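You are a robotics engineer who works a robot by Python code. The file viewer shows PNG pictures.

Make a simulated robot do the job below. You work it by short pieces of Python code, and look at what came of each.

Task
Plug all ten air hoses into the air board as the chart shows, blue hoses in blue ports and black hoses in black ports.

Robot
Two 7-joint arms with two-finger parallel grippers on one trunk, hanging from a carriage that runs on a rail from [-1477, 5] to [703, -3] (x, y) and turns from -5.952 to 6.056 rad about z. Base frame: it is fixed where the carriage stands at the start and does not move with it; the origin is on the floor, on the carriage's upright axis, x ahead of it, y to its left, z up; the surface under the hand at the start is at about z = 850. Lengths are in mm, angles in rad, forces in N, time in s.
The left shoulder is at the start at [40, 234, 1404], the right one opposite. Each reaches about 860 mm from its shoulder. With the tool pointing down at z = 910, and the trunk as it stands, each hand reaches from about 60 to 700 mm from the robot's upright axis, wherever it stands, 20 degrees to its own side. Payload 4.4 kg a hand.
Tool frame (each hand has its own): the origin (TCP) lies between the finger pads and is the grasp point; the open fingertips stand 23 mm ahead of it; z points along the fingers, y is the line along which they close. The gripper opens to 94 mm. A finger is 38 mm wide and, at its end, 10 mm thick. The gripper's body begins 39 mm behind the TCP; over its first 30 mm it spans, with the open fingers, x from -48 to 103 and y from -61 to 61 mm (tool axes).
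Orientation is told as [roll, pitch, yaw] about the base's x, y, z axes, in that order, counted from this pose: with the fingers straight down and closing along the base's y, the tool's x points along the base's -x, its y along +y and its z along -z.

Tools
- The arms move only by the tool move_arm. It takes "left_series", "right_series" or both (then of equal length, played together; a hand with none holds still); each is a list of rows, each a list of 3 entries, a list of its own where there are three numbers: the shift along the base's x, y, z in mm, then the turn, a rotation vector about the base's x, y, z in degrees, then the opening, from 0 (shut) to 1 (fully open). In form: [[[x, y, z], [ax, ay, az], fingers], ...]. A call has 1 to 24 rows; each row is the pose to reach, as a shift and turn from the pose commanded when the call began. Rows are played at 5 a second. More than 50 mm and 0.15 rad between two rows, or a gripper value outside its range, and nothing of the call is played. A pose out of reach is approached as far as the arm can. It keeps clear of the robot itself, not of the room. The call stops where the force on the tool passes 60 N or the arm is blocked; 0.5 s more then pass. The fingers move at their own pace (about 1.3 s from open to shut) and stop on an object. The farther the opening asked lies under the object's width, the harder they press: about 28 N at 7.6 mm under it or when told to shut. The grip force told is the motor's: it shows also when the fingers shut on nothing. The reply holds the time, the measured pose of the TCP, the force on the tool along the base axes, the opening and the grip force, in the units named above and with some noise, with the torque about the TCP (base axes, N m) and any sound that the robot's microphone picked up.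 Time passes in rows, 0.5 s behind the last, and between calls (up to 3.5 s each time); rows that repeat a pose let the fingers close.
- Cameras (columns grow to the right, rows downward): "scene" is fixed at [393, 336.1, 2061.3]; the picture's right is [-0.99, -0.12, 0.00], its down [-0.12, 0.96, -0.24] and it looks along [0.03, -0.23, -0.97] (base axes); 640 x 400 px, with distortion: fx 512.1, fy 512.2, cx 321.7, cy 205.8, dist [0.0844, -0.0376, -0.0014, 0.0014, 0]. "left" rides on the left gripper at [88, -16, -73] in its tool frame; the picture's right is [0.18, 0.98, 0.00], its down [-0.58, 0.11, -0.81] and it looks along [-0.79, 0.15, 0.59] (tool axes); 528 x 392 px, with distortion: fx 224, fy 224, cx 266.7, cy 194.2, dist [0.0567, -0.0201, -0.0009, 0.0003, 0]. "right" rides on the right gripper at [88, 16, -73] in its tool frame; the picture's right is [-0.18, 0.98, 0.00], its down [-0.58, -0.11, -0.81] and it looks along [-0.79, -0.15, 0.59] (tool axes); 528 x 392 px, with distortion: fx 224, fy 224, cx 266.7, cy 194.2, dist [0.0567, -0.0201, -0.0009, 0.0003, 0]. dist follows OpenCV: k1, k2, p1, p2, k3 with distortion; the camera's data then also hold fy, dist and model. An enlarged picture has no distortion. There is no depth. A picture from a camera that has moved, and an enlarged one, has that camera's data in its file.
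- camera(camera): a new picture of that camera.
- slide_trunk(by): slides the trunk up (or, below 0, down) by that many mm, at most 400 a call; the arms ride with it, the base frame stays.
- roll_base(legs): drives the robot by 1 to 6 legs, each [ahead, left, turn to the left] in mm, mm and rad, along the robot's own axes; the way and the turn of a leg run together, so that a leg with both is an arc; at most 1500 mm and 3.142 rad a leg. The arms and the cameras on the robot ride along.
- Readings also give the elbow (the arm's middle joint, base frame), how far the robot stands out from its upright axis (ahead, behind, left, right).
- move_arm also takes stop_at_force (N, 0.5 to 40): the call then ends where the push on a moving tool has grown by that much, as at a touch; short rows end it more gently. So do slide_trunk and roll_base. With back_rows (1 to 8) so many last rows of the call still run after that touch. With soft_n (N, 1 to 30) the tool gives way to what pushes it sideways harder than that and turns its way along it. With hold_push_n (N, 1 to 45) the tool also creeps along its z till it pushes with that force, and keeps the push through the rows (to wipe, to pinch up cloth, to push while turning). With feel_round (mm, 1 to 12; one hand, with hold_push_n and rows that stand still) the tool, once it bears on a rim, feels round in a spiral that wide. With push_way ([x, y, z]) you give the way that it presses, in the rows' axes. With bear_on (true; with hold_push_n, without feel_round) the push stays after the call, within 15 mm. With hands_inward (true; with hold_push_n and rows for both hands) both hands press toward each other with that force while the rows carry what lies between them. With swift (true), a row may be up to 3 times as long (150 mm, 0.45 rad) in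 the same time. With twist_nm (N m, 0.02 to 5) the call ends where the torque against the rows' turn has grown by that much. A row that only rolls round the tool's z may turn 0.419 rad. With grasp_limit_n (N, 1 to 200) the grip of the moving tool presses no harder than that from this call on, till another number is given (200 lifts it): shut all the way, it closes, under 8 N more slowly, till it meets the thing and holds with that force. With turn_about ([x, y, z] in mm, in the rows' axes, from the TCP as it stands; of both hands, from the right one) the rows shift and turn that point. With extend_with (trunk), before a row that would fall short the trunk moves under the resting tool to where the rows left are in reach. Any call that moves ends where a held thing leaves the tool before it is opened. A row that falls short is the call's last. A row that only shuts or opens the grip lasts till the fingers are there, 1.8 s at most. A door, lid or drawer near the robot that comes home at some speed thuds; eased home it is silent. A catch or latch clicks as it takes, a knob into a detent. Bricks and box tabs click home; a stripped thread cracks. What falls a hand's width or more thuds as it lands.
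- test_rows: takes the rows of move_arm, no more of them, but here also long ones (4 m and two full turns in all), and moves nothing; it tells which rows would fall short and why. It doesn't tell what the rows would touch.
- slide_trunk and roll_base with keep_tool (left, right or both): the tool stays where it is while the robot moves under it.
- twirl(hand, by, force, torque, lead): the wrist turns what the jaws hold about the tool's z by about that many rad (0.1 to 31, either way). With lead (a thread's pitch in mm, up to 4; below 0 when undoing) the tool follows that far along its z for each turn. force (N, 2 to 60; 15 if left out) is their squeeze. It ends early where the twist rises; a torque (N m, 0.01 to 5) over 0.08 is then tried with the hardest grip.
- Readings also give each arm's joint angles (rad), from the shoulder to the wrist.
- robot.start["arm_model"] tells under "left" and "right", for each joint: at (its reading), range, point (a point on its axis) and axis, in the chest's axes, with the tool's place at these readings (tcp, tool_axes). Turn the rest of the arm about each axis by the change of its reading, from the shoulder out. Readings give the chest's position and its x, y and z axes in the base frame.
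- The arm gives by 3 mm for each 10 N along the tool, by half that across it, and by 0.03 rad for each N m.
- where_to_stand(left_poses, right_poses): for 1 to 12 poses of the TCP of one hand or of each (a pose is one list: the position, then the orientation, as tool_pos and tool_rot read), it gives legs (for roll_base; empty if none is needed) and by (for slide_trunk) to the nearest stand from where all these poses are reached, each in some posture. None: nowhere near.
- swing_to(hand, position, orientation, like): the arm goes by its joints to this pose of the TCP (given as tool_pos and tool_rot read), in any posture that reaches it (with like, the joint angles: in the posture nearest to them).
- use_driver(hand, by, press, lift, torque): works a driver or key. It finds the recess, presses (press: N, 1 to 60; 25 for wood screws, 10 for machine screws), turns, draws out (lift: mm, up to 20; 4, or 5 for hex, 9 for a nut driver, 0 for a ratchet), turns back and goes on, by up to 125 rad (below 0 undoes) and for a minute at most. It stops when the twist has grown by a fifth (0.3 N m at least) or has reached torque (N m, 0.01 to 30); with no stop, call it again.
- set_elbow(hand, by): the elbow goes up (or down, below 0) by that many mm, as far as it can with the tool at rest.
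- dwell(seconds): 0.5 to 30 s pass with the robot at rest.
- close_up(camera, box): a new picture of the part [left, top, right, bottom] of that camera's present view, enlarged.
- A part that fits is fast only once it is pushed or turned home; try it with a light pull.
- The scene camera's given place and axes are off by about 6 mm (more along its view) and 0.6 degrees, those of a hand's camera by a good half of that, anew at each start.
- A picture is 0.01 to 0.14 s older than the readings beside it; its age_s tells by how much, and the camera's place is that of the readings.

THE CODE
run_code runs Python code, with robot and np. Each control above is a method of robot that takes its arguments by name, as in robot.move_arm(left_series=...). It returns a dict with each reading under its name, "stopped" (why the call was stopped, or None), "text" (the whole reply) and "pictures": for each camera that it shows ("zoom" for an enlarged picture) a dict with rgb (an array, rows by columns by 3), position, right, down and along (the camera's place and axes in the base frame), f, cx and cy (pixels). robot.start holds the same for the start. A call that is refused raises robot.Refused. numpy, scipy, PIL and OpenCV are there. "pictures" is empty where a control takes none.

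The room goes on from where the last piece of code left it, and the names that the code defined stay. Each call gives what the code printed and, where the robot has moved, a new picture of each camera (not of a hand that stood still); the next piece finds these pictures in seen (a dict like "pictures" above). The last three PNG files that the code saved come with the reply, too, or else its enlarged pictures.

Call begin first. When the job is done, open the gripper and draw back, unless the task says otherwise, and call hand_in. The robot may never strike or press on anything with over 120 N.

Request:
begin()

```text
The code runs in /workdir/runs/start0.
time: 0.0
left_tool_pos: [481.4, 339.0, 1148.0]
left_tool_rot: [0.001, 0.002, -0.001]
left_ft_force: [0.0, 0.1, 0.8]
left_wrist_torque: [0.01, 0.0, -0.02]
left_opening: 93.9
left_finger_force: 0.0
left_joint angles: [0.705, 0.906, -0.668, 1.887, 1.136, -1.852, 0.686]
left_elbow: [220.5, 514.7, 1234.4]
right_tool_pos: [511.9, -85.2, 1147.1]
right_tool_rot: [0.0, 0.0, 0.001]
right_ft_force: [0.2, 0.0, 0.3]
right_wrist_torque: [0.05, -0.03, 0.01]
right_opening: 93.9
right_finger_force: 0.0
right_joint angles: [1.197, 0.471, -1.337, 1.731, 1.251, -1.677, 1.203]
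right_elbow: [365.4, -376.8, 1282.9]
trunk travel left (down, up): [-541.0, 229.0]
robot x, y, heading: [0.1, 4.0, -0.001]
stands out: [560.0, 94.0, 602.0, 449.0]
chest position: [1.1, -0.1, 1403.9]
chest axes: [[1.0, 0.0, 0.0], [0.0, 1.0, 0.0], [0.0, 0.0, 1.0]]
at 0 s; pictures: scene, right, left
```

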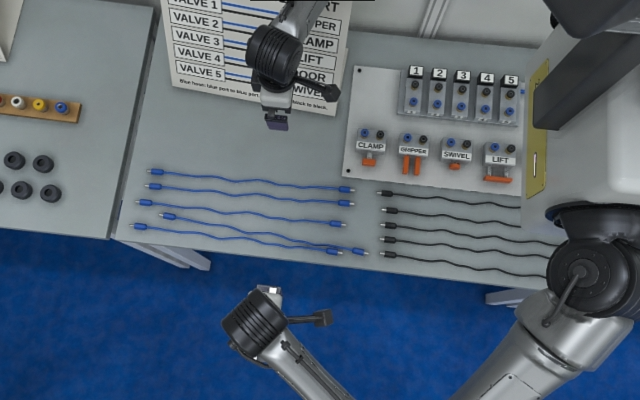

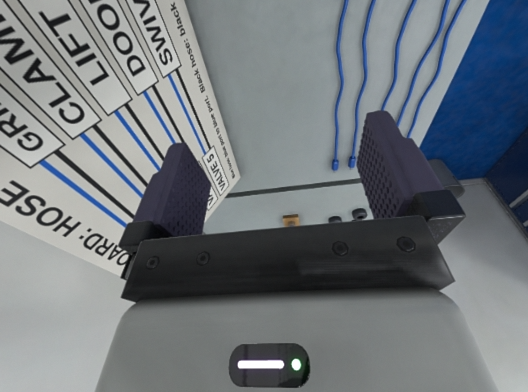

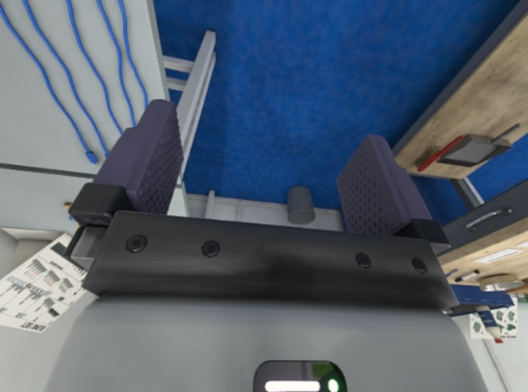

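```python
print(robot.start.keys())
print(robot.start['arm_model'])
for k,v in robot.start['pictures'].items(): print(k,{a:b for a,b in v.items() if a!='rgb'})
from PIL import Image
r=robot.close_up(camera='scene',box=[335,50,535,200]); Image.fromarray(r['pictures']['zoom']['rgb']).save('a.png'); print(r['text'], {a:b for a,b in r['pictures']['zoom'].items() if a!='rgb'})
r=robot.close_up(camera='scene',box=[150,0,360,130]); Image.fromarray(r['pictures']['zoom']['rgb']).save('b.png')
r=robot.close_up(camera='scene',box=[120,150,400,290]); Image.fromarray(r['pictures']['zoom']['rgb']).save('c.png')
```

```text
dict_keys(['stopped', 'text', 'time', 'left_tool_pos', 'left_tool_rot', 'left_ft_force', 'left_wrist_torque', 'left_opening', 'left_finger_force', 'left_joint angles', 'left_elbow', 'right_tool_pos', 'right_tool_rot', 'right_ft_force', 'right_wrist_torque', 'right_opening', 'right_finger_force', 'right_joint angles', 'right_elbow', 'trunk travel left (down, up)', 'robot x, y, heading', 'stands out', 'chest position', 'chest axes', 'pictures', 'arm_model'])
{'left': {'at': [0.70581, 0.90495, -0.66794, 1.88653, 1.13691, -1.85232, 0.68539], 'range': [[-1.15192, 2.96706], [-0.40143, 2.56563], [-2.56563, 2.56563], [0.03491, 2.51327], [-2.86234, 2.86234], [-2.00713, 2.00713], [-3.00197, 3.00197]], 'point': [[40.0, 161.4, 0.0], [40.0, 234.4, 0.0], [85.0, 322.7, -52.8], [218.6, 516.9, -171.7], [316.9, 473.2, -155.4], [481.5, 338.7, -93.9], [481.5, 338.7, -148.9]], 'axis': [[0.0, -1.0, 0.0], [0.761, 0.0, 0.6487], [-0.4007, -0.7864, 0.4701], [-0.0709, -0.485, -0.8717], [-0.7439, 0.6079, -0.2777], [-0.6328, -0.7743, 0.0], [0.0001, -0.0001, 1.0]], 'slides': [False, False, False, False, False, False, False], 'tcp': [481.5, 338.7, -255.9], 'tool_axes': [[-1.0, -0.0002, 0.0001],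 [-0.0002, 1.0, 0.0001], [-0.0001, 0.0001, -1.0]]}, 'right': {'at': [1.19799, 0.47176, -1.33762, 1.73137, 1.25175, -1.67656, 1.20323], 'range': [[-1.15192, 2.96706], [-0.40143, 2.56563], [-2.56563, 2.56563], [0.03491, 2.51327], [-2.86234, 2.86234], [-2.00713, 2.00713], [-3.00197, 3.00197]], 'point': [[40.0, -161.4, 0.0], [40.0, -234.3, 0.0], [133.2, -285.4, -36.4], [366.2, -377.5, -119.8], [431.4, -290.5, -118.6], [510.5, -85.1, -95.3], [510.5, -85.1, -150.3]], 'axis': [[0.0, -1.0, 0.0], [-0.3643, 0.0, -0.9313], [0.8295, -0.4545, -0.3245], [0.2566, -0.2058, 0.9443], [0.357, 0.9281, 0.1052], [0.9333, -0.3591, 0.0003], [0.0001, -0.0005, -1.0]], 'slides': [False, False, False, False, False, False, False], 'tcp': [510.5, -85.1, -257.3], 'tool_axes': [[-1.0, -0.0003, -0.0001], [-0.0003, 1.0, -0.0005], [0.0001, -0.0005, -1.0]]}}
scene {'position': array([ 393. ,  336.1, 2061.3]), 'right': array([-0.9928, -0.1196,  0.    ]), 'down': array([-0.1163,  0.9649, -0.2356]), 'along': array([ 0.0282, -0.2339, -0.9718]), 'f': 512.1, 'cx': 321.7, 'cy': 205.8, 'fy': 512.2, 'dist': array([ 0.0844, -0.0376, -0.0014,  0.0014,  0.    ]), 'model': 'radial', 'age_s': 0.115}
right {'position': array([ 422.2,  -67.1, 1219. ]), 'right': array([ 0.1838,  0.983 , -0.0012]), 'down': array([ 0.5803, -0.1075,  0.8073]), 'along': array([ 0.7934, -0.1491, -0.5901]), 'f': 224.0, 'cx': 266.7, 'cy': 194.2, 'fy': 224.0, 'dist': array([ 0.0567, -0.0201, -0.0009,  0.0003,  0.    ]), 'model': 'radial', 'age_s': 0.031}
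left {'position': array([ 393.9,  323.1, 1220. ]), 'right': array([-1.850e-01,  9.828e-01,  4.000e-04]), 'down': array([0.5812, 0.1092, 0.8064]), 'along': array([ 0.7923,  0.1494, -0.5915]), 'f': 224.0, 'cx': 266.7, 'cy': 194.2, 'fy': 224.0, 'dist': array([ 0.0567, -0.0201, -0.0009,  0.0003,  0.    ]), 'model': 'radial', 'age_s': 0.033}
2.67 times; it has an f, cx and cy of its own {'position': array([ 393. ,  336.1, 2061.3]), 'right': array([-0.9928, -0.1196,  0.    ]), 'down': array([-0.1163,  0.9649, -0.2356]), 'along': array([ 0.0282, -0.2339, -0.9718]), 'f': 1365.3, 'cx': 22.2, 'cy': 411.5, 'age_s': 0.115}
at 0 s; pictures: a.png, b.png, c.png
```

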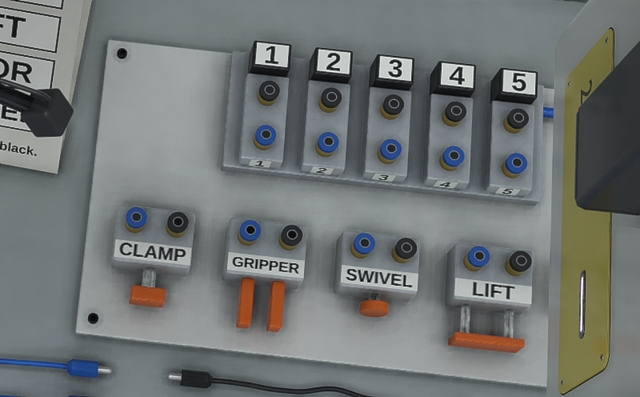

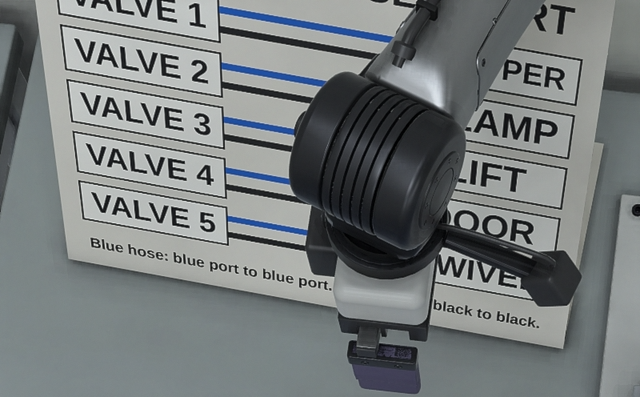

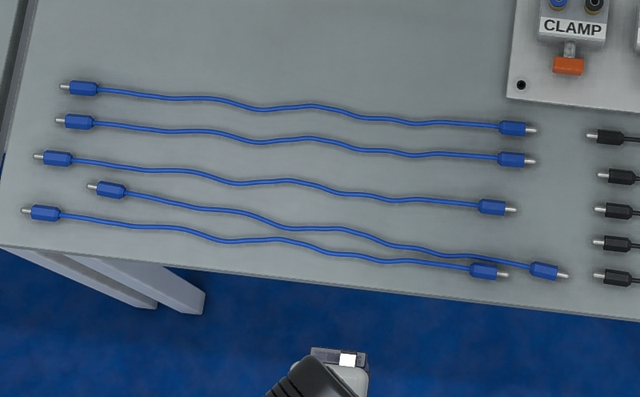

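```python
import time, cv2
from scipy.spatial.transform import Rotation as Rot
np.set_printoptions(precision=3,suppress=True,linewidth=160)
def Kof(p): return np.array([[p['f'],0,p['cx']],[0,p.get('fy',p['f']),p['cy']],[0,0,1.]])
def ray(p,u,v):
    if 'dist' in p and p['dist'] is not None:
        x,y=cv2.undistortPoints(np.array([[[u,v]]],float),Kof(p),np.array(p['dist'],float))[0,0]
    else: x,y=(u-p['cx'])/p['f'],(v-p['cy'])/p['f']
    d=p['right']*x+p['down']*y+p['along']; return d/np.linalg.norm(d)
def onz(p,u,v,z):
    d=ray(p,u,v); return p['position']+d*(z-p['position'][2])/d[2]
def proj(p,X):
    X=np.atleast_2d(X)-p['position']; c=np.c_[X@p['right'],X@p['down'],X@p['along']]
    d=np.array(p['dist'],float) if 'dist' in p else np.zeros(5)
    return cv2.projectPoints(c,np.zeros(3),np.zeros(3),Kof(p),d)[0][:,0].squeeze()
def zoom(cam,box,fn=None):
    p=robot.close_up(camera=cam,box=[int(b) for b in box])['pictures']['zoom']
    if fn: Image.fromarray(p['rgb']).save(fn)
    return p
S=robot.start['pictures']['scene']
for n,(u,v,z) in dict(b1l=(158,172,857),b1r=(345,189,857),b5l=(139,227,857),k1=(386,193,857),k5=(389,255,857),v1k=(418,85,900),v1b=(418,101,900),v5k=(509,93,900),v5b=(509,111,900),clb=(365,133,890),clk=(380,134,890),liftb=(495,147,890),chartL=(172,85,850),chartR=(335,114,850),tabback=(400,38,850),tabback2=(520,50,850),tabfront=(300,268,850),bc1=(355,66,860),bc2=(342,176,860)).items(): print(n,onz(S,u,v,z))
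zoom('scene',[340,0,640,190],'a.png'); zoom('right',[100,80,300,260],'b.png'); zoom('right',[0,0,264,280],'c.png')
```

```text
b1l [834.811   9.984 857.   ]
b1r [376.595  -2.385 857.   ]
b5l [852.66  149.795 857.   ]
k1 [276.658  -4.191 857.   ]
k5 [256.04  145.873 857.   ]
v1k [ 228.789 -274.157  900.   ]
v1b [ 225.3  -232.14  900.  ]
v5k [   9.593 -276.871  900.   ]
v5b [   7.448 -230.079  900.   ]
clb [ 344.338 -139.062  890.   ]
clk [ 307.975 -140.732  890.   ]
liftb [  32.722 -138.919  890.   ]
chartL [ 845.655 -224.377  850.   ]
chartR [ 423.377 -197.184  850.   ]
tabback [ 279.311 -427.18   850.   ]
tabback2 [ -28.739 -425.497  850.   ]
tabfront [460.977 200.795 850.   ]
bc1 [ 387.332 -329.346  860.   ]
bc2 [387.533 -33.441 860.   ]
at 0 s; pictures: a.png, b.png, c.png
```

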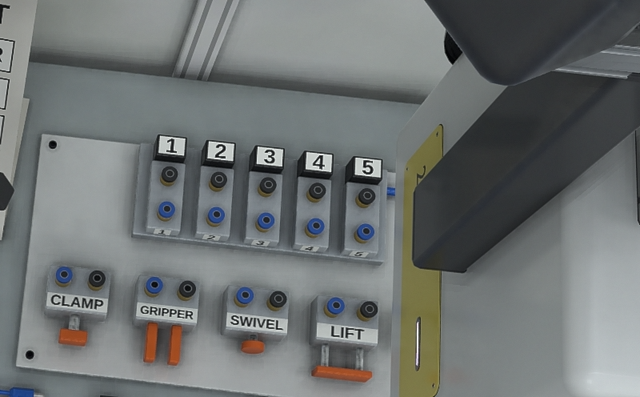

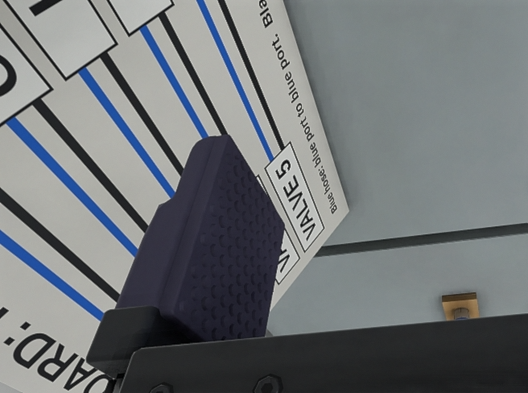

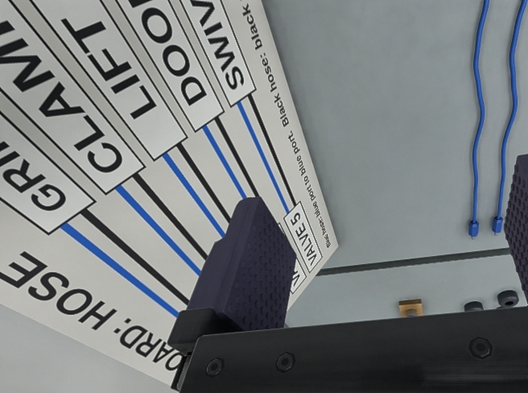

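```python
r=robot.roll_base(legs=[[-550,0,0]]); print(r['text'])
zoom('scene',[150,0,360,130],'a.png'); zoom('scene',[340,30,640,290],'b.png')
```

```text
time: 3.4
left_tool_pos: [-68.4, 342.7, 1148.6]
left_tool_rot: [-0.001, -0.001, 0.008]
left_ft_force: [-0.7, 0.3, 0.9]
left_wrist_torque: [0.03, 0.0, 0.01]
left_opening: 93.9
left_finger_force: 0.1
left_joint angles: [0.705, 0.906, -0.668, 1.887, 1.136, -1.852, 0.686]
left_elbow: [-333.9, 523.4, 1231.4]
right_tool_pos: [-36.0, -80.0, 1146.8]
right_tool_rot: [0.0, 0.0, 0.008]
right_ft_force: [-0.9, -0.1, -1.1]
right_wrist_torque: [0.01, -0.03, 0.01]
right_opening: 93.9
right_finger_force: 0.1
right_joint angles: [1.197, 0.471, -1.337, 1.731, 1.251, -1.677, 1.203]
right_elbow: [-176.0, -373.8, 1284.7]
trunk travel left (down, up): [-541.0, 229.0]
robot x, y, heading: [-548.0, -0.1, 0.004]
stands out: [560.0, 94.0, 601.0, 449.0]
chest position: [-547.4, 2.1, 1403.3]
chest axes: [[1.0, 0.0066, -0.0002], [-0.0066, 1.0, 0.0], [0.0002, 0.0, 1.0]]
at 3 s; pictures: scene, right, left, a.png, b.png
```

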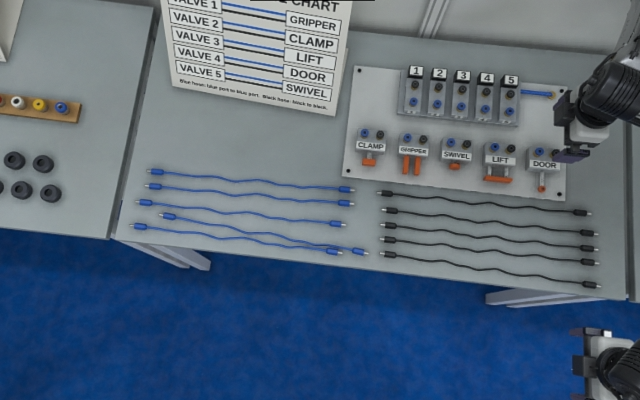

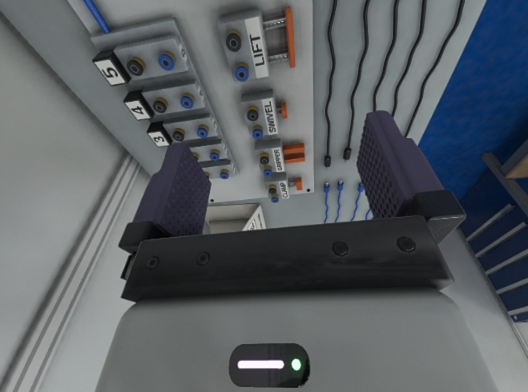

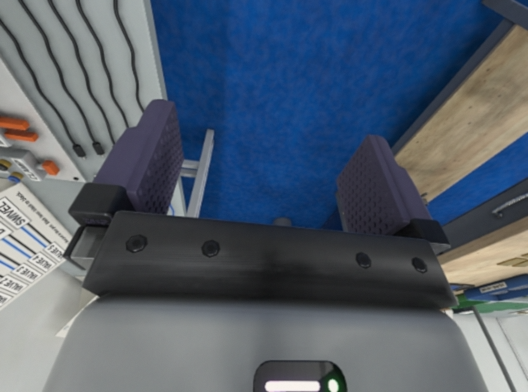

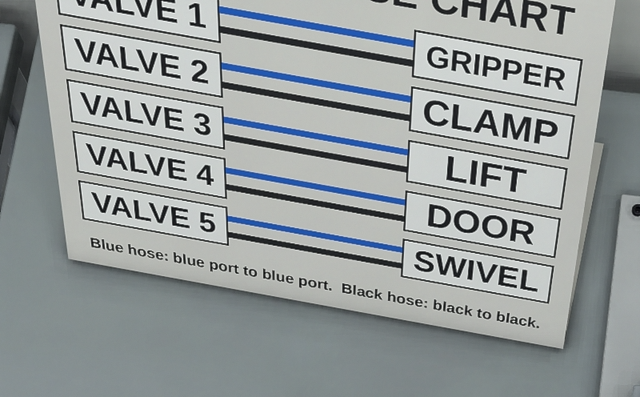

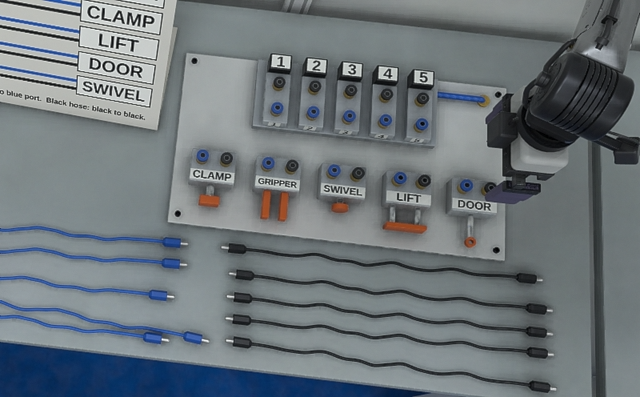

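```python
R0=np.diag([-1.,1,-1])
def rpy2R(r): return Rot.from_euler('xyz',r).as_matrix()@R0
def R2rpy(R): return Rot.from_matrix(R@R0).as_euler('xyz')
LAST={}
def upd(r):
    for k,v in r.items():
        if k not in('pictures','text'): LAST[k]=v
    return r
upd(r)
def pose(h,r=None):
    r=r or LAST
    return np.array(r[h+'_tool_pos'],float),rpy2R(r[h+'_tool_rot'])
c=robot.camera(camera='right'); print(c.keys(), c['text'])
P=[]
for i in range(8):
    r=upd(robot.dwell(seconds=0.5)); P.append(np.r_[r['right_tool_pos'],r['right_tool_rot'],r['right_ft_force'],r['right_opening']])
P=np.array(P);print(P)
for i in range(4):
    c=robot.camera(camera='right')['pictures']['right']; print(c['position'],c['along'],c['right'],c['age_s'])
zoom('scene',[545,70,640,170],'a.png'); zoom('scene',[560,315,640,400],'b.png')
```

```text
dict_keys(['stopped', 'text', 'taken', 'pictures']) taken
[[ -36.2    -79.9   1146.9      0.       0.       0.008   -0.4      0.      -0.4     93.9  ]
 [ -36.3    -79.9   1146.8      0.       0.       0.008    0.8     -0.4      0.1     93.9  ]
 [ -36.3    -80.    1146.8      0.       0.       0.008   -0.4     -0.2      0.2     93.9  ]
 [ -36.3    -80.    1146.8      0.       0.       0.008   -0.4     -0.4      0.2     93.9  ]
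 [ -36.3    -80.    1146.8      0.       0.       0.008    0.5     -0.5      0.6     93.9  ]
 [ -36.3    -80.    1146.8      0.       0.       0.008    0.2      0.7     -0.4     93.9  ]
 [ -36.3    -80.    1146.8      0.       0.       0.008   -0.6      0.      -0.3     93.9  ]
 [ -36.3    -80.    1146.8      0.       0.       0.008   -0.2     -0.7      0.1     93.9  ]]
[-125.9  -62.5 1218.9] [ 0.794 -0.143 -0.59 ] [0.177 0.984 0.001] 0.035
[-125.9  -62.5 1218.9] [ 0.794 -0.143 -0.59 ] [0.177 0.984 0.001] 0.035
[-125.9  -62.5 1218.9] [ 0.794 -0.143 -0.59 ] [0.177 0.984 0.001] 0.035
[-125.9  -62.5 1218.9] [ 0.794 -0.143 -0.59 ] [0.177 0.984 0.001] 0.035
at 7 s; pictures: scene, a.png, b.png
```

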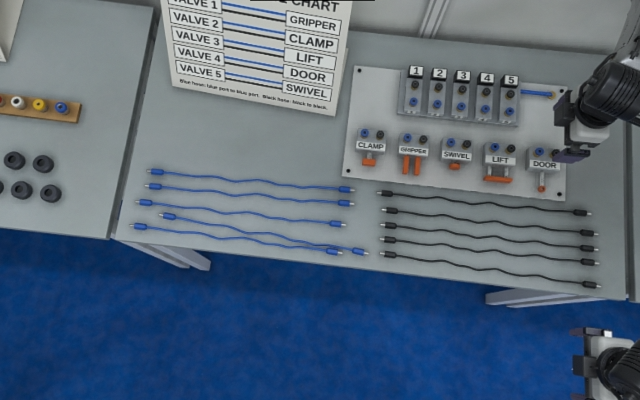

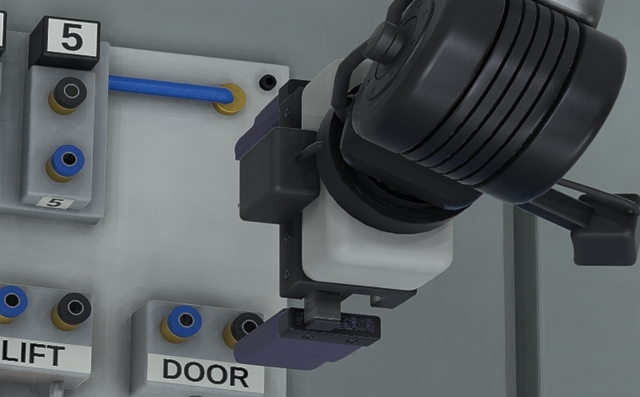

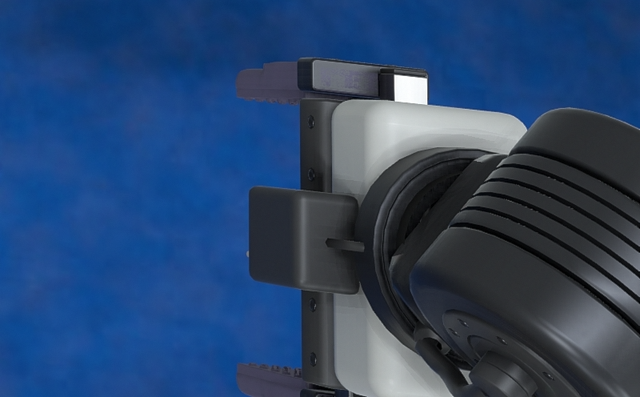

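```python
OPEN={'left':1.0,'right':1.0}
def rows_to(p0,Ra,wps,op0,step=40,ang=0.12):
    # wps: list of (p,R,op)
    rows=[];pp,RR,oo=p0,Ra,op0
    for (p,R,op) in wps:
        p=pp if p is None else np.array(p,float); R=RR if R is None else R; op=oo if op is None else op
        rv=Rot.from_matrix(R@RR.T).as_rotvec()
        n=max(1,int(np.ceil(max(np.linalg.norm(p-pp)/step,np.linalg.norm(rv)/ang))))
        for i in range(1,n+1):
            t=i/n; Ri=Rot.from_rotvec(rv*t).as_matrix()@RR
            rows.append((pp+(p-pp)*t,Ri,op))
        pp,RR,oo=p,R,op
    return rows
def rel(rows,p0,Ra): return [[(p-p0).tolist(),np.degrees(Rot.from_matrix(R@Ra.T).as_rotvec()).tolist(),float(o)] for p,R,o in rows]
def st(h):
    return f"{h} p={np.array(LAST[h+'_tool_pos'])} r={np.array(LAST[h+'_tool_rot'])} F={LAST[h+'_ft_force']} T={LAST[h+'_wrist_torque']} op={LAST[h+'_opening']} gf={LAST[h+'_finger_force']} elb={LAST[h+'_elbow']} q={LAST[h+'_joint angles']}"
class Stop(Exception): pass
def extra(r):
    L=[l for l in r['text'].split('\n') if not any(l.startswith(k) for k in ('time','left_','right_','trunk travel','robot x','stands out','chest '))]
    return ' | '.join(L)
def path(h,wps,step=40,ang=0.12,hold=0,quiet=False,strict=True,**kw):
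    p0,Ra=pose(h); rows=rows_to(p0,Ra,wps,OPEN[h],step,ang); rows+= [rows[-1]]*hold
    while rows:
        ch,rows=rows[:24],rows[24:]
        r=upd(robot.move_arm(**{h+'_series':rel(ch,p0,Ra)},**kw)); OPEN[h]=ch[-1][2]
        e=extra(r)
        if e and not quiet: print('  >>',e)
        if r['stopped']:
            if strict: print(st(h)); raise Stop(r['stopped'])
            return r
        p0,Ra=ch[-1][0],ch[-1][1]
    return r
def go(h,p=None,R=None,op=None,**kw): return path(h,[(p,R,op)],**kw)
def test(h,wps):
    p0,Ra=pose(h); rows=rows_to(p0,Ra,wps,OPEN[h],4000,1.5)
    return robot.test_rows(**{h+'_series':rel(rows,p0,Ra)})['text']
def intool(pic,h):
    p,R=pose(h); q=dict(pic); q['position']=R.T@(pic['position']-p)
    for k in('right','down','along'): q[k]=R.T@pic[k]
    return q
za=zoom('right',[110,130,270,260],'a.png'); zb=zoom('right',[330,100,490,240],'b.png')
print({a:b for a,b in intool(za,'right').items() if a!='rgb'}, za['rgb'].shape)
```

```text
{'position': array([ 89.457,  18.216, -72.1  ]), 'right': array([-0.185,  0.983, -0.001]), 'down': array([-0.58 , -0.11 , -0.807]), 'along': array([-0.793, -0.149,  0.59 ]), 'f': 679.8, 'cx': 491.8, 'cy': 193.7, 'age_s': 0.035} (393, 528, 3)
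at 7 s; pictures: a.png, b.png
```

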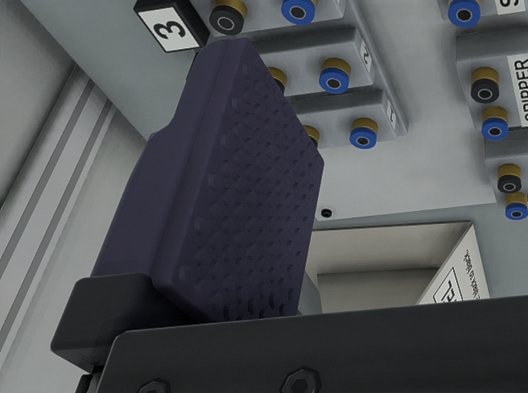

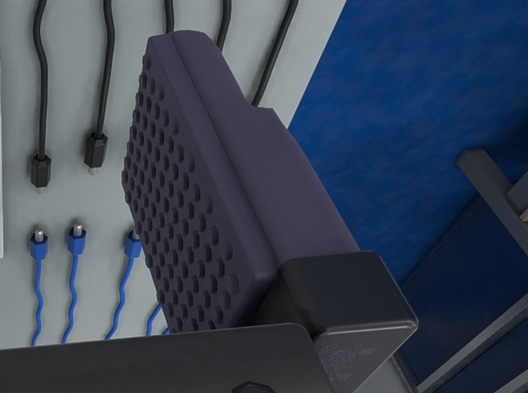

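```python
def ony(q,u,v,y):
    d=ray(q,u,v); return q['position']+d*(y-q['position'][1])/d[1]
qa=intool(za,'right');qb=intool(zb,'right')
for uv in[(250,41),(324,160),(165,290),(298,315)]: print(ony(qa,*uv,-47))
for uv in[(149,38),(122,178),(255,280),(170,332)]: print(ony(qb,*uv,47))
print(intool(seen['scene'],'left')['position'])
pl=robot.camera(camera='left')['pictures']['left']; print({a:b for a,b in intool(pl,'left').items() if a!='rgb'})
def RZ(a): return Rot.from_euler('z',a,degrees=True).as_matrix()
def toolR(yaw,tilt):
    # yaw: heading (deg) of the tool's -x side; tilt: deg that the fingers lean toward that heading
    return RZ(yaw)@Rot.from_euler('y',-tilt,degrees=True).as_matrix()@R0
print(toolR(0,30))
print(test('right',[([-20,-150,1080],toolR(0,0),1)]))
print(test('right',[([100,-150,1050],toolR(0,-15),1)]))
```

```text
[  7.279 -47.     34.085]
[-31.948 -47.     34.359]
[  8.923 -47.    -23.346]
[-33.215 -47.     -7.223]
[29.643 47.     6.256]
[ 0.79  47.     6.433]
[ 29.788  47.    -35.212]
[  0.066  47.    -24.417]
[-462.445  -11.205 -912.127]
{'position': array([ 86.447, -14.58 , -71.872]), 'right': array([ 0.184,  0.983, -0.001]), 'down': array([-0.582,  0.108, -0.806]), 'along': array([-0.792,  0.148,  0.592]), 'f': 224.0, 'cx': 266.7, 'cy': 194.2, 'fy': 224.0, 'dist': array([ 0.057, -0.02 , -0.001,  0.   ,  0.   ]), 'model': 'radial', 'age_s': 0.037}
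[[-0.866  0.     0.5  ]
 [ 0.     1.     0.   ]
 [-0.5    0.    -0.866]]
every row is in reach
every row is in reach
at 7 s; pictures: scene
```

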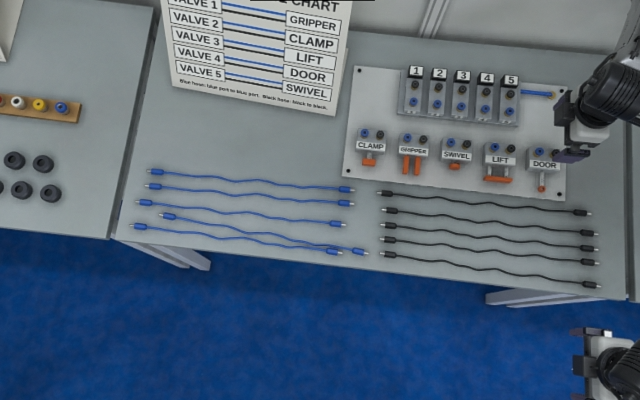

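```python
pr=robot.camera(camera='right')['pictures']['right']; S=robot.camera(camera='scene')['pictures']['scene']
def hline(p,uvs):
    return p['position'][:2],np.array([ray(p,*uv)[:2]/np.linalg.norm(ray(p,*uv)[:2]) for uv in uvs])
a,da=hline(S,[(424,36),(438,0)]); b,db=hline(pr,[(130,165),(0,333)])
print(da,db)
t=np.linalg.solve(np.c_[da.mean(0),-db.mean(0)],b-a); print(a+da.mean(0)*t[0])
print(ray(pr,0,333), ray(pr,0,391))
zoom('right',[0,0,264,392],'a.png'); zoom('scene',[340,0,640,100],'b.png')
```

```text
[[-0.22  -0.975]
 [-0.224 -0.975]] [[ 0.649 -0.76 ]
 [ 0.575 -0.818]]
[ 205.116 -489.252]
[ 0.574 -0.816 -0.066] [ 0.62  -0.783  0.057]
at 7 s; pictures: a.png, b.png
```

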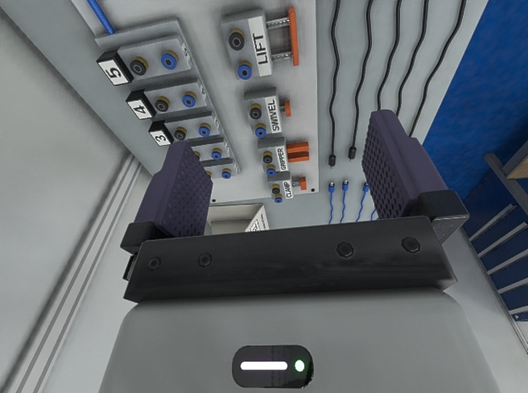

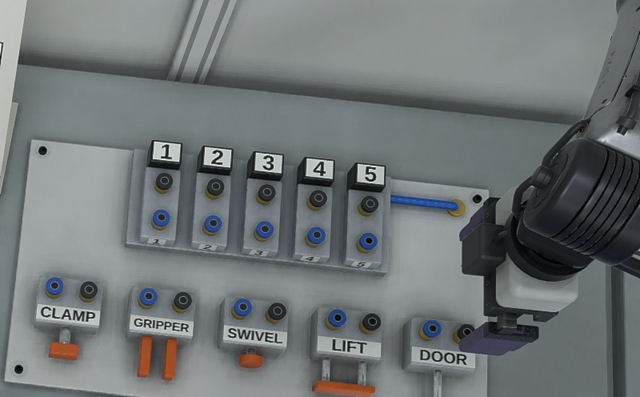

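```python
from scipy.optimize import least_squares
AM=robot.start['arm_model']
def fk_chest(h,q):
    m=AM[h]; R=np.eye(3); t=np.zeros(3); pts=[]
    for i in range(7):
        p=np.array(m['point'][i]); a=np.array(m['axis'][i]); a=a/np.linalg.norm(a)
        pts.append(R@p+t)
        Ri=Rot.from_rotvec(a*(q[i]-m['at'][i])).as_matrix()
        t=R@(p-Ri@p)+t; R=R@Ri
    return R@np.array(m['tcp'])+t, R@np.array(m['tool_axes']).T, np.array(pts)
def chest(): return np.array(LAST['chest position']),np.array(LAST['chest axes']).T
def fk(h,q,C=None):
    c,A=C or chest(); p,R,pts=fk_chest(h,q); return A@p+c,A@R,pts@A.T+c
for h in('left','right'):
    p,R,pts=fk(h,LAST[h+'_joint angles']); print(p,pose(h)[0],R2rpy(R)); print(pts)
    print(fk_chest(h,np.zeros(7)))
r=upd(robot.set_elbow(hand='right',by=-100)); print(r['text'])
```

```text
[ -68.409  343.48  1147.015] [ -68.6  342.7 1148.7] [-0.    -0.     0.007]
[[-508.665  163.764 1403.3  ]
 [-509.147  236.764 1403.3  ]
 [-464.718  325.295 1350.4  ]
 [-332.375  520.208 1231.249]
 [-233.822  477.065 1247.52 ]
 [ -68.437  343.522 1309.015]
 [ -68.427  343.508 1254.015]]
(array([  40.123,  234.366, -861.94 ]), array([[-1.,  0.,  0.],
       [ 0.,  1., -0.],
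       [-0., -0., -1.]]), array([[  40.   ,  161.4  ,    0.   ],
       [  40.   ,  234.4  ,    0.   ],
       [  40.004,  234.389, -112.293],
       [  71.283,  234.4  , -374.441],
       [  40.025,  234.385, -478.658],
       [  40.095,  234.386, -699.94 ],
       [  40.106,  234.383, -754.94 ]]))
[ -36.619  -79.363 1145.746] [ -36.3  -80.  1146.8] [-0.     0.     0.007]
[[-506.535 -159.036 1403.3  ]
 [-506.054 -231.936 1403.3  ]
 [-412.517 -282.345 1366.794]
 [-178.923 -372.723 1283.156]
 [-114.31  -285.283 1284.365]
 [ -36.579  -79.365 1307.746]
 [ -36.593  -79.364 1252.746]]
(array([  40.014, -234.373, -862.04 ]), array([[-1., -0., -0.],
       [-0.,  1., -0.],
       [ 0., -0., -1.]]), array([[  40.   , -161.4  ,    0.   ],
       [  40.   , -234.3  ,    0.   ],
       [  40.046, -234.347, -112.349],
       [  71.264, -234.362, -374.556],
       [  40.048, -234.332, -478.705],
       [  40.033, -234.429, -700.04 ],
       [  40.046, -234.418, -755.04 ]]))
time: 8.8
left_tool_pos: [-68.4, 342.5, 1148.8]
left_tool_rot: [-0.001, -0.001, 0.008]
left_ft_force: [-0.2, 0.7, 0.0]
left_wrist_torque: [-0.02, -0.01, 0.03]
left_opening: 93.9
left_finger_force: 0.1
left_joint angles: [0.707, 0.906, -0.667, 1.887, 1.138, -1.854, 0.686]
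left_elbow: [-333.9, 523.4, 1231.4]
right_tool_pos: [-36.1, -80.2, 1147.1]
right_tool_rot: [0.0, 0.0, 0.008]
right_ft_force: [0.8, -0.3, 0.0]
right_wrist_torque: [-0.01, 0.03, -0.01]
right_opening: 93.9
right_finger_force: 0.1
right_joint angles: [0.883, 0.326, -0.887, 1.731, 0.932, -2.007, 1.028]
right_elbow: [-216.4, -327.3, 1189.5]
trunk travel left (down, up): [-541.0, 229.0]
robot x, y, heading: [-548.4, -0.1, 0.004]
stands out: [564.0, 94.0, 601.0, 409.0]
chest position: [-548.1, 1.8, 1401.7]
chest axes: [[1.0, 0.0065, 0.0002], [-0.0065, 1.0, -0.0001], [-0.0002, 0.0001, 1.0]]
at 9 s; pictures: scene
```

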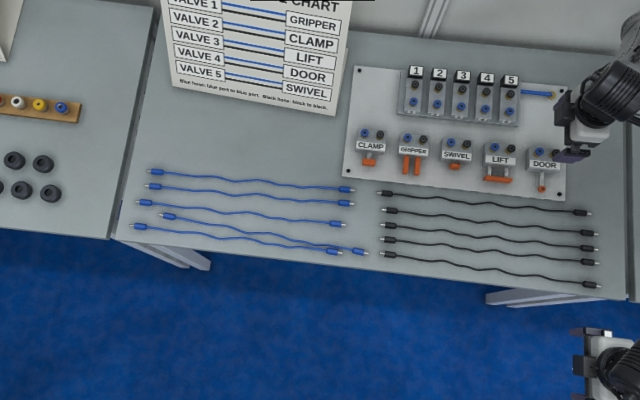

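```python
r=upd(robot.slide_trunk(by=180)); print(extra(r), LAST['chest position'])
for p in([-100,-110,1280],[-180,-130,1220],[-260,-150,1170]):
    go('right',p,toolR(0,0)); print(st('right'),LAST['stands out'])
    if LAST['stands out'][3]>452: break
go('left',[-260,200,1170],toolR(0,0)); print(st('left'),LAST['stands out'],LAST['chest position'])
```

```text
[-547.6, 1.8, 1583.1]
  >> right joints allow a turn about the tool's z of: [1.92, -4.363] | the right forearm leant on something, up to 30 N | stops so far: 1 | stopped in row 3 (right hand): the arm was blocked (forearm on something outside); the commanded pose is now the measured one
right p=[ -85.2 -100.1 1288.2] r=[-0.001 -0.003 -0.001] F=[-0.6, -0.6, -0.6] T=[0.0, 0.0, 0.02] op=93.9 gf=0.0 elb=[-230.5, -386.3, 1381.9] q=[0.888, 0.499, -1.091, 1.897, 1.028, -1.838, 1.185]
Traceback (most recent call last):
  File "code9", line 4, in <module>
    go('right',p,toolR(0,0)); print(st('right'),LAST['stands out'])
    ~~^^^^^^^^^^^^^^^^^^^^^^
  File "code5", line 34, in go
    def go(h,p=None,R=None,op=None,**kw): return path(h,[(p,R,op)],**kw)
                                                 ~~~~^^^^^^^^^^^^^^^^^^^
  File "code5", line 30, in path
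    if strict: print(st(h)); raise Stop(r['stopped'])
                             ^^^^^^^^^^^^^^^^^^^^^^^^
Stop: stopped in row 3 (right hand): the arm was blocked (forearm on something outside); the commanded pose is now the measured one
at 13 s; pictures: scene, right, left
```

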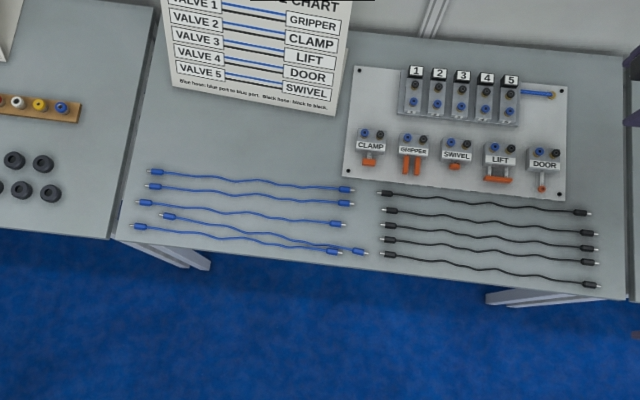

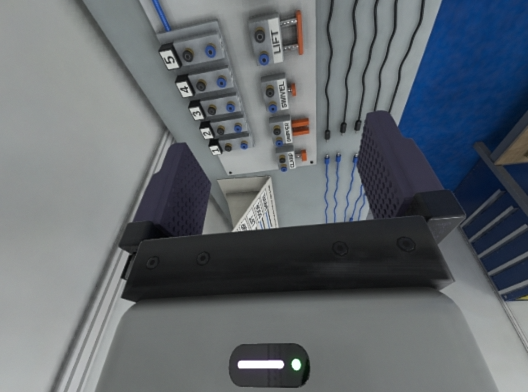

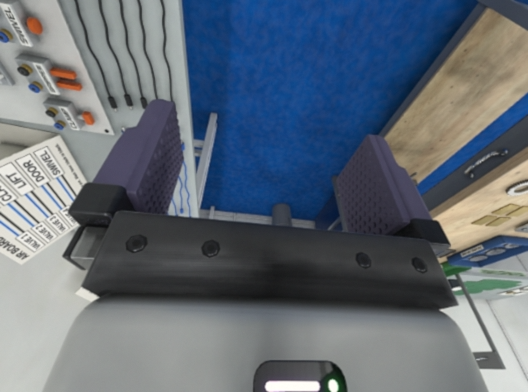

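```python
print(LAST['stands out'], LAST['robot x, y, heading'])
L0=robot.start['pictures']['left']; L1=seen['left']
# bench front edge (runs along x): angle in the y-z plane from two heights
def yz(p,uv): d=ray(p,*uv); return p['position'][1:],d[1:]/np.linalg.norm(d[1:])
for uv in [(400,148),(450,80),(505,15)]: print(yz(L0,uv))
for uv in [(395,138),(440,72),(480,12)]: print(yz(L1,uv))
zoom('left',[330,0,528,392],'a.png')
r=upd(robot.roll_base(legs=[[0,0,0.2]])); print(extra(r),LAST['stands out'],LAST['robot x, y, heading']); print(st('right')); print(st('left'))
```

```text
[536.0, 94.0, 602.0, 465.0] [-548.4, -0.1, 0.004]
(array([ 323.1, 1220. ]), array([ 0.681, -0.732]))
(array([ 323.1, 1220. ]), array([ 0.662, -0.75 ]))
(array([ 323.1, 1220. ]), array([ 0.662, -0.749]))
(array([ 327.8, 1399.8]), array([ 0.652, -0.758]))
(array([ 327.8, 1399.8]), array([ 0.632, -0.775]))
(array([ 327.8, 1399.8]), array([ 0.62 , -0.785]))
the right forearm leant on something, up to 15 N | stops so far: 1 [536.0, 94.0, 601.0, 465.0] [-552.7, 1.7, 0.203]
right p=[ -74.    -8.8 1288.5] r=[-0.001 -0.003  0.195] F=[0.6, -0.1, 0.5] T=[0.02, 0.02, 0.0] op=93.9 gf=0.0 elb=[-162.0, -314.2, 1381.3] q=[0.888, 0.499, -1.087, 1.897, 1.028, -1.841, 1.183]
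left p=[-144.4  430.9 1328.2] r=[ 0.001 -0.001  0.205] F=[-0.1, -0.2, 0.7] T=[-0.01, -0.01, 0.01] op=93.9 gf=0.0 elb=[-436.9, 552.5, 1412.4] q=[0.705, 0.904, -0.67, 1.885, 1.136, -1.85, 0.686]
at 14 s; pictures: scene, right, left, a.png
```

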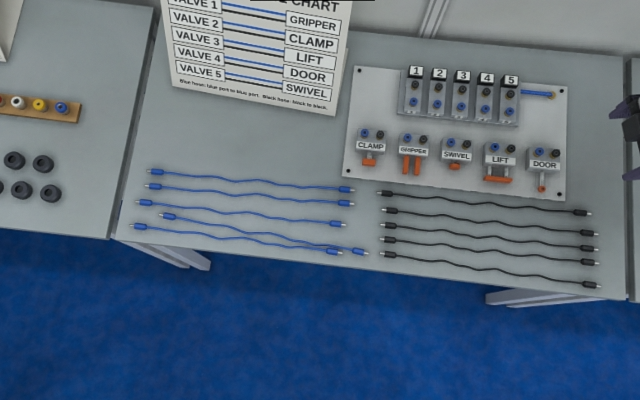

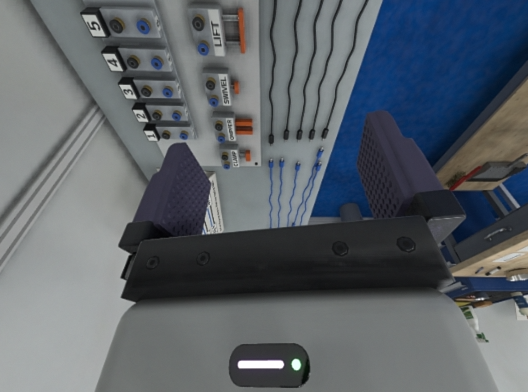

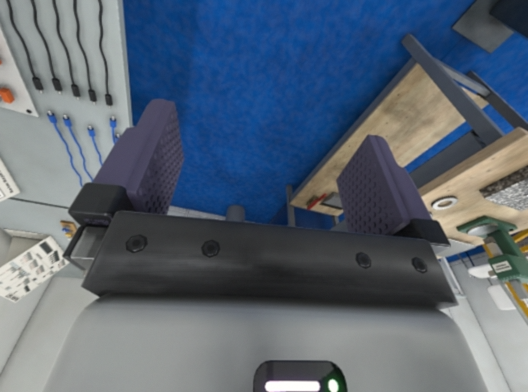

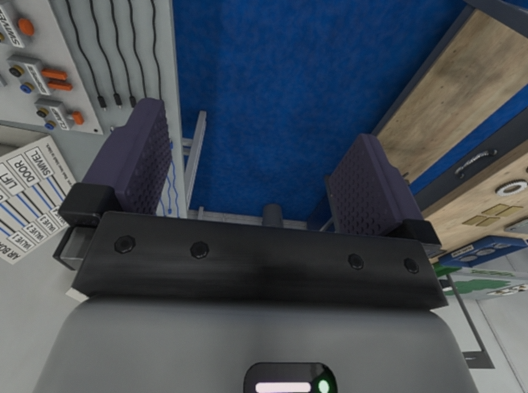

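```python
r=upd(robot.roll_base(legs=[[0,0,np.pi/2-0.203]])); print(extra(r),LAST['stands out'],LAST['robot x, y, heading'])
for h in('left','right'):
    for q in([-0.3,0.15,0,2.1,0,-1.8,0],[-0.3,0.15,0,2.1,0,1.8,0]):
        p,R,pts=fk_chest(h,q); print(h,p,R2rpy(R),pts[3],pts[5])
```

```text
stops so far: 1 [536.0, 94.0, 601.0, 465.0] [-547.3, 3.4, 1.566]
left [ 284.63   292.912 -481.184] [ 0.143  0.003 -0.044] [ -39.527  290.357 -362.945] [ 284.089  269.798 -320.842]
left [ 211.985  252.228 -176.841] [2.982 0.45  3.027] [ -39.527  290.357 -362.945] [ 284.089  269.798 -320.842]
right [ 284.528 -292.896 -481.322] [-0.143  0.003  0.044] [ -39.575 -290.334 -363.04 ] [ 284.036 -269.82  -320.974]
right [ 211.971 -252.157 -176.965] [-2.982  0.45  -3.027] [ -39.575 -290.334 -363.04 ] [ 284.036 -269.82  -320.974]
at 18 s; pictures: scene, right, left
```

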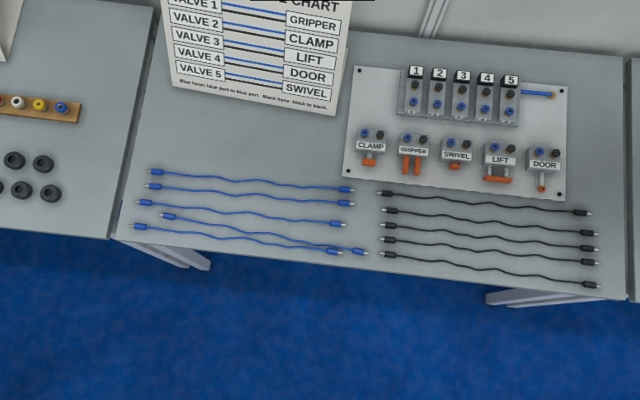

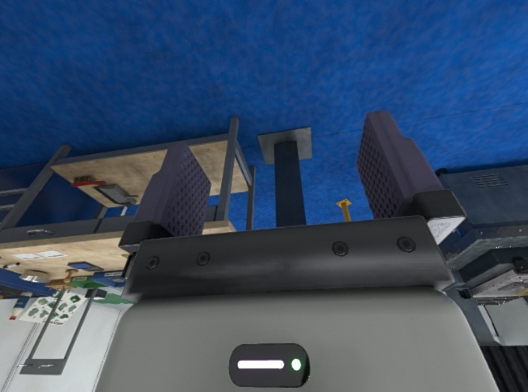

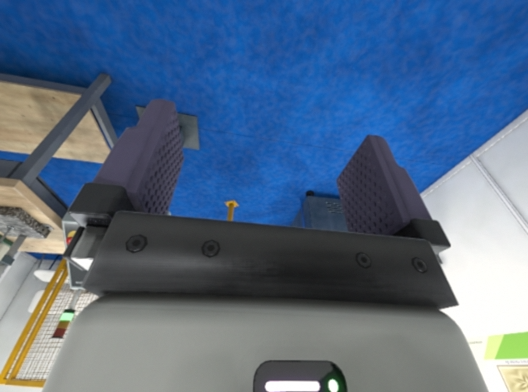

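```python
REF={'scene':robot.camera(camera='scene')['pictures']['scene']}
REF['board']=zoom('scene',[340,50,580,205]); REF['blue']=zoom('scene',[120,150,400,290]); REF['black']=zoom('scene',[370,170,610,300])
def swing(h,p,R,like=None):
    kw={} if like is None else {'like':[float(x) for x in like]}
    r=upd(robot.swing_to(hand=h,position=[float(x) for x in p],orientation=[float(x) for x in R2rpy(R)],**kw))
    e=extra(r)
    if e: print('  >>',e)
    if r['stopped']: raise Stop(r['stopped'])
    return r
QT=[-0.6,0.1,0,2.3,0,-1.7,0]
for h in('left','right'):
    p,R,pts=fk(h,QT); print(fk_chest(h,QT)[0],fk_chest(h,QT)[2][[3,5]])
    swing(h,p,R,QT); print(st(h))
print(LAST['stands out'],LAST['chest position'])
```

```text
[ 182.112  265.759 -476.4  ] [[-144.55   271.782 -325.159]
 [ 181.707  252.428 -314.95 ]]
  >> stops so far: 1
left p=[-812.1  183.6 1108.5] r=[0.088 0.004 1.51 ] F=[0.1, -0.4, 0.3] T=[-0.02, 0.02, -0.02] op=93.9 gf=0.1 elb=[-820.7, -142.7, 1261.2] q=[-0.602, 0.105, -0.005, 2.306, -0.002, -1.703, 0.003]
[ 181.977 -265.733 -476.522] [[-144.627 -271.755 -325.238]
 [ 181.622 -252.439 -315.069]]
  >> stops so far: 1
right p=[-281.5  182.6 1106.7] r=[-0.084  0.002  1.628] F=[0.8, -0.3, 0.4] T=[-0.02, 0.03, -0.01] op=93.9 gf=0.0 elb=[-274.9, -145.6, 1260.4] q=[-0.602, 0.105, -0.003, 2.297, 0.0, -1.695, 0.003]
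[271.0, 211.0, 327.0, 328.0] [-547.4, 1.2, 1583.7]
at 26 s; pictures: scene, right, left, 049_zoom.png, 050_zoom.png, 051_zoom.png
```

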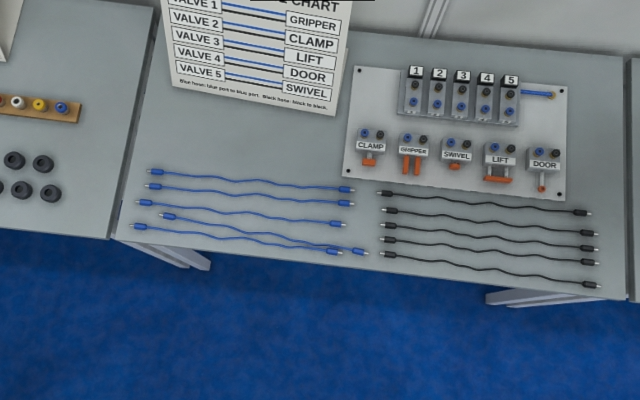

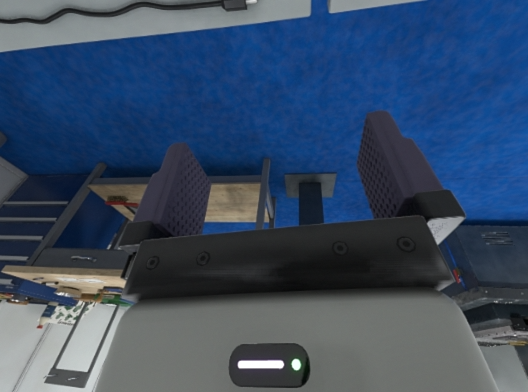

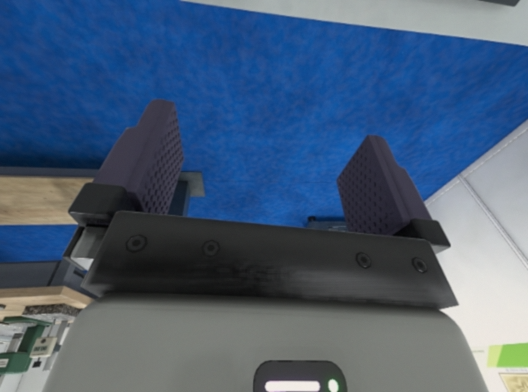

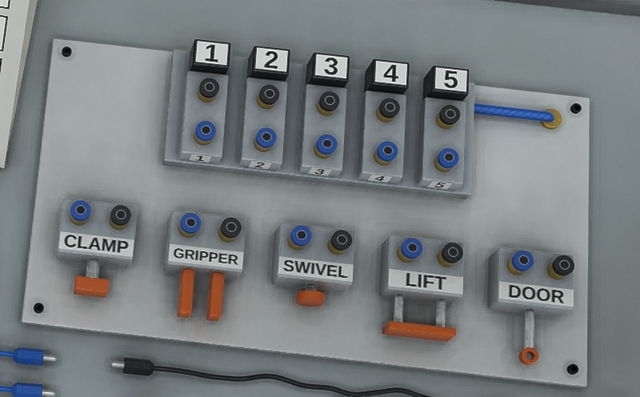

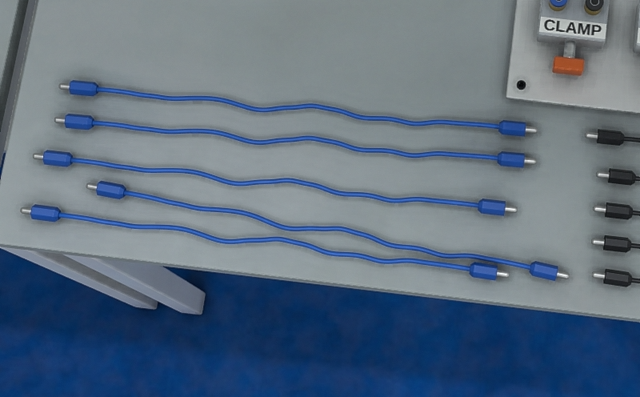

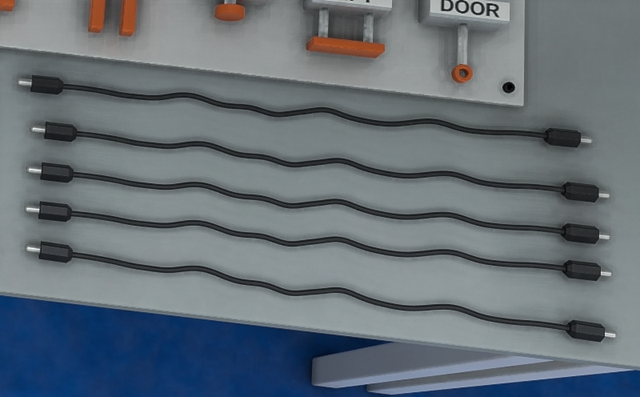

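```python
def base(): return np.array(LAST['robot x, y, heading'])
def roll_to(x,**kw):
    b=base(); dx=x-b[0]; h=b[2]
    r=upd(robot.roll_base(legs=[[float(dx*np.cos(h)),float(-dx*np.sin(h)),0.0]],**kw)); e=extra(r); print('  roll',base(),e)
    if r['stopped']: raise Stop(r['stopped'])
def turn_to(a,**kw):
    r=upd(robot.roll_base(legs=[[0,0,float(a-base()[2])]],**kw)); print('  turn',base(),extra(r))
    if r['stopped']: raise Stop(r['stopped'])
roll_to(-50); turn_to(0); turn_to(-np.pi/2); print(st('left')); print(st('right'))
```

```text
roll [-62.9     1.3     1.535] stops so far: 1
  turn [-63.6     3.1    -0.044] stops so far: 1
  turn [-64.7     0.2    -1.576] stops so far: 1
left p=[ 200.3 -182.6 1109. ] r=[ 0.084  0.003 -1.634] F=[0.0, 0.7, 0.4] T=[0.02, -0.02, -0.01] op=93.9 gf=0.2 elb=[207.3, 141.5, 1259.5] q=[-0.6, 0.105, -0.005, 2.304, -0.002, -1.703, 0.005]
right p=[-331.8 -179.6 1106.6] r=[-0.085  0.002 -1.516] F=[-0.2, 0.7, 0.4] T=[0.02, -0.01, 0.05] op=93.9 gf=0.0 elb=[-337.9, 147.2, 1260.4] q=[-0.602, 0.106, -0.003, 2.297, 0.002, -1.695, 0.003]
at 37 s; pictures: scene, right, left
```

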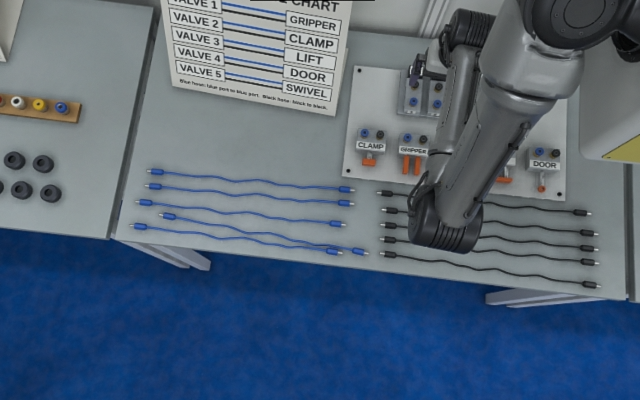

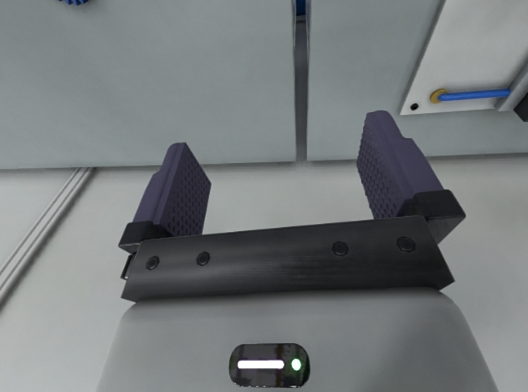

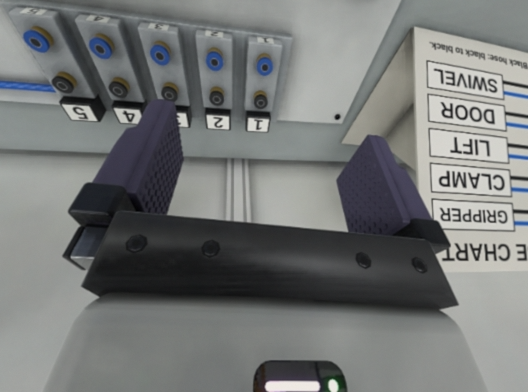

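```python
def extra(r):
    L=[l for l in r['text'].split('\n') if not any(l.startswith(k) for k in ('time','left_','right_','trunk travel','robot x','stands out','chest ','stops so far','left joints allow','right joints allow'))]
    return ' | '.join(L)
go('left',[180,-140,1070],toolR(-90,0)); print(st('left'))
go('left',[180,-100,1040],toolR(-90,-10)); print(st('left'))
pl=robot.camera(camera='left')['pictures']['left']
uv=proj(pl,[172,-232,900]); print(uv)
z=zoom('left',[uv[0]-44,uv[1]-33,uv[0]+44,uv[1]+33],'a.png'); print(z['f'])
uv=proj(pl,[222,-140,890]); print(uv)
z=zoom('left',[uv[0]-44,uv[1]-33,uv[0]+44,uv[1]+33],'b.png')
```

```text
left p=[ 177.6 -140.3 1070.3] r=[ 0.004 -0.003 -1.567] F=[0.5, 1.2, 0.7] T=[-0.02, -0.02, 0.01] op=93.9 gf=0.0 elb=[189.0, 183.1, 1282.7] q=[-0.721, 0.049, -0.009, 2.234, 0.026, -1.51, 0.044]
left p=[ 181.3  -99.9 1040.4] r=[-0.006  0.178 -1.576] F=[0.0, 1.4, 0.3] T=[0.03, -0.01, 0.0] op=93.9 gf=0.0 elb=[192.2, 186.1, 1284.6] q=[-0.737, 0.059, -0.003, 2.136, 0.052, -1.576, 0.033]
[240.328 188.229]
1335.7
[292.41  128.078]
at 38 s; pictures: scene, left, a.png, b.png
```

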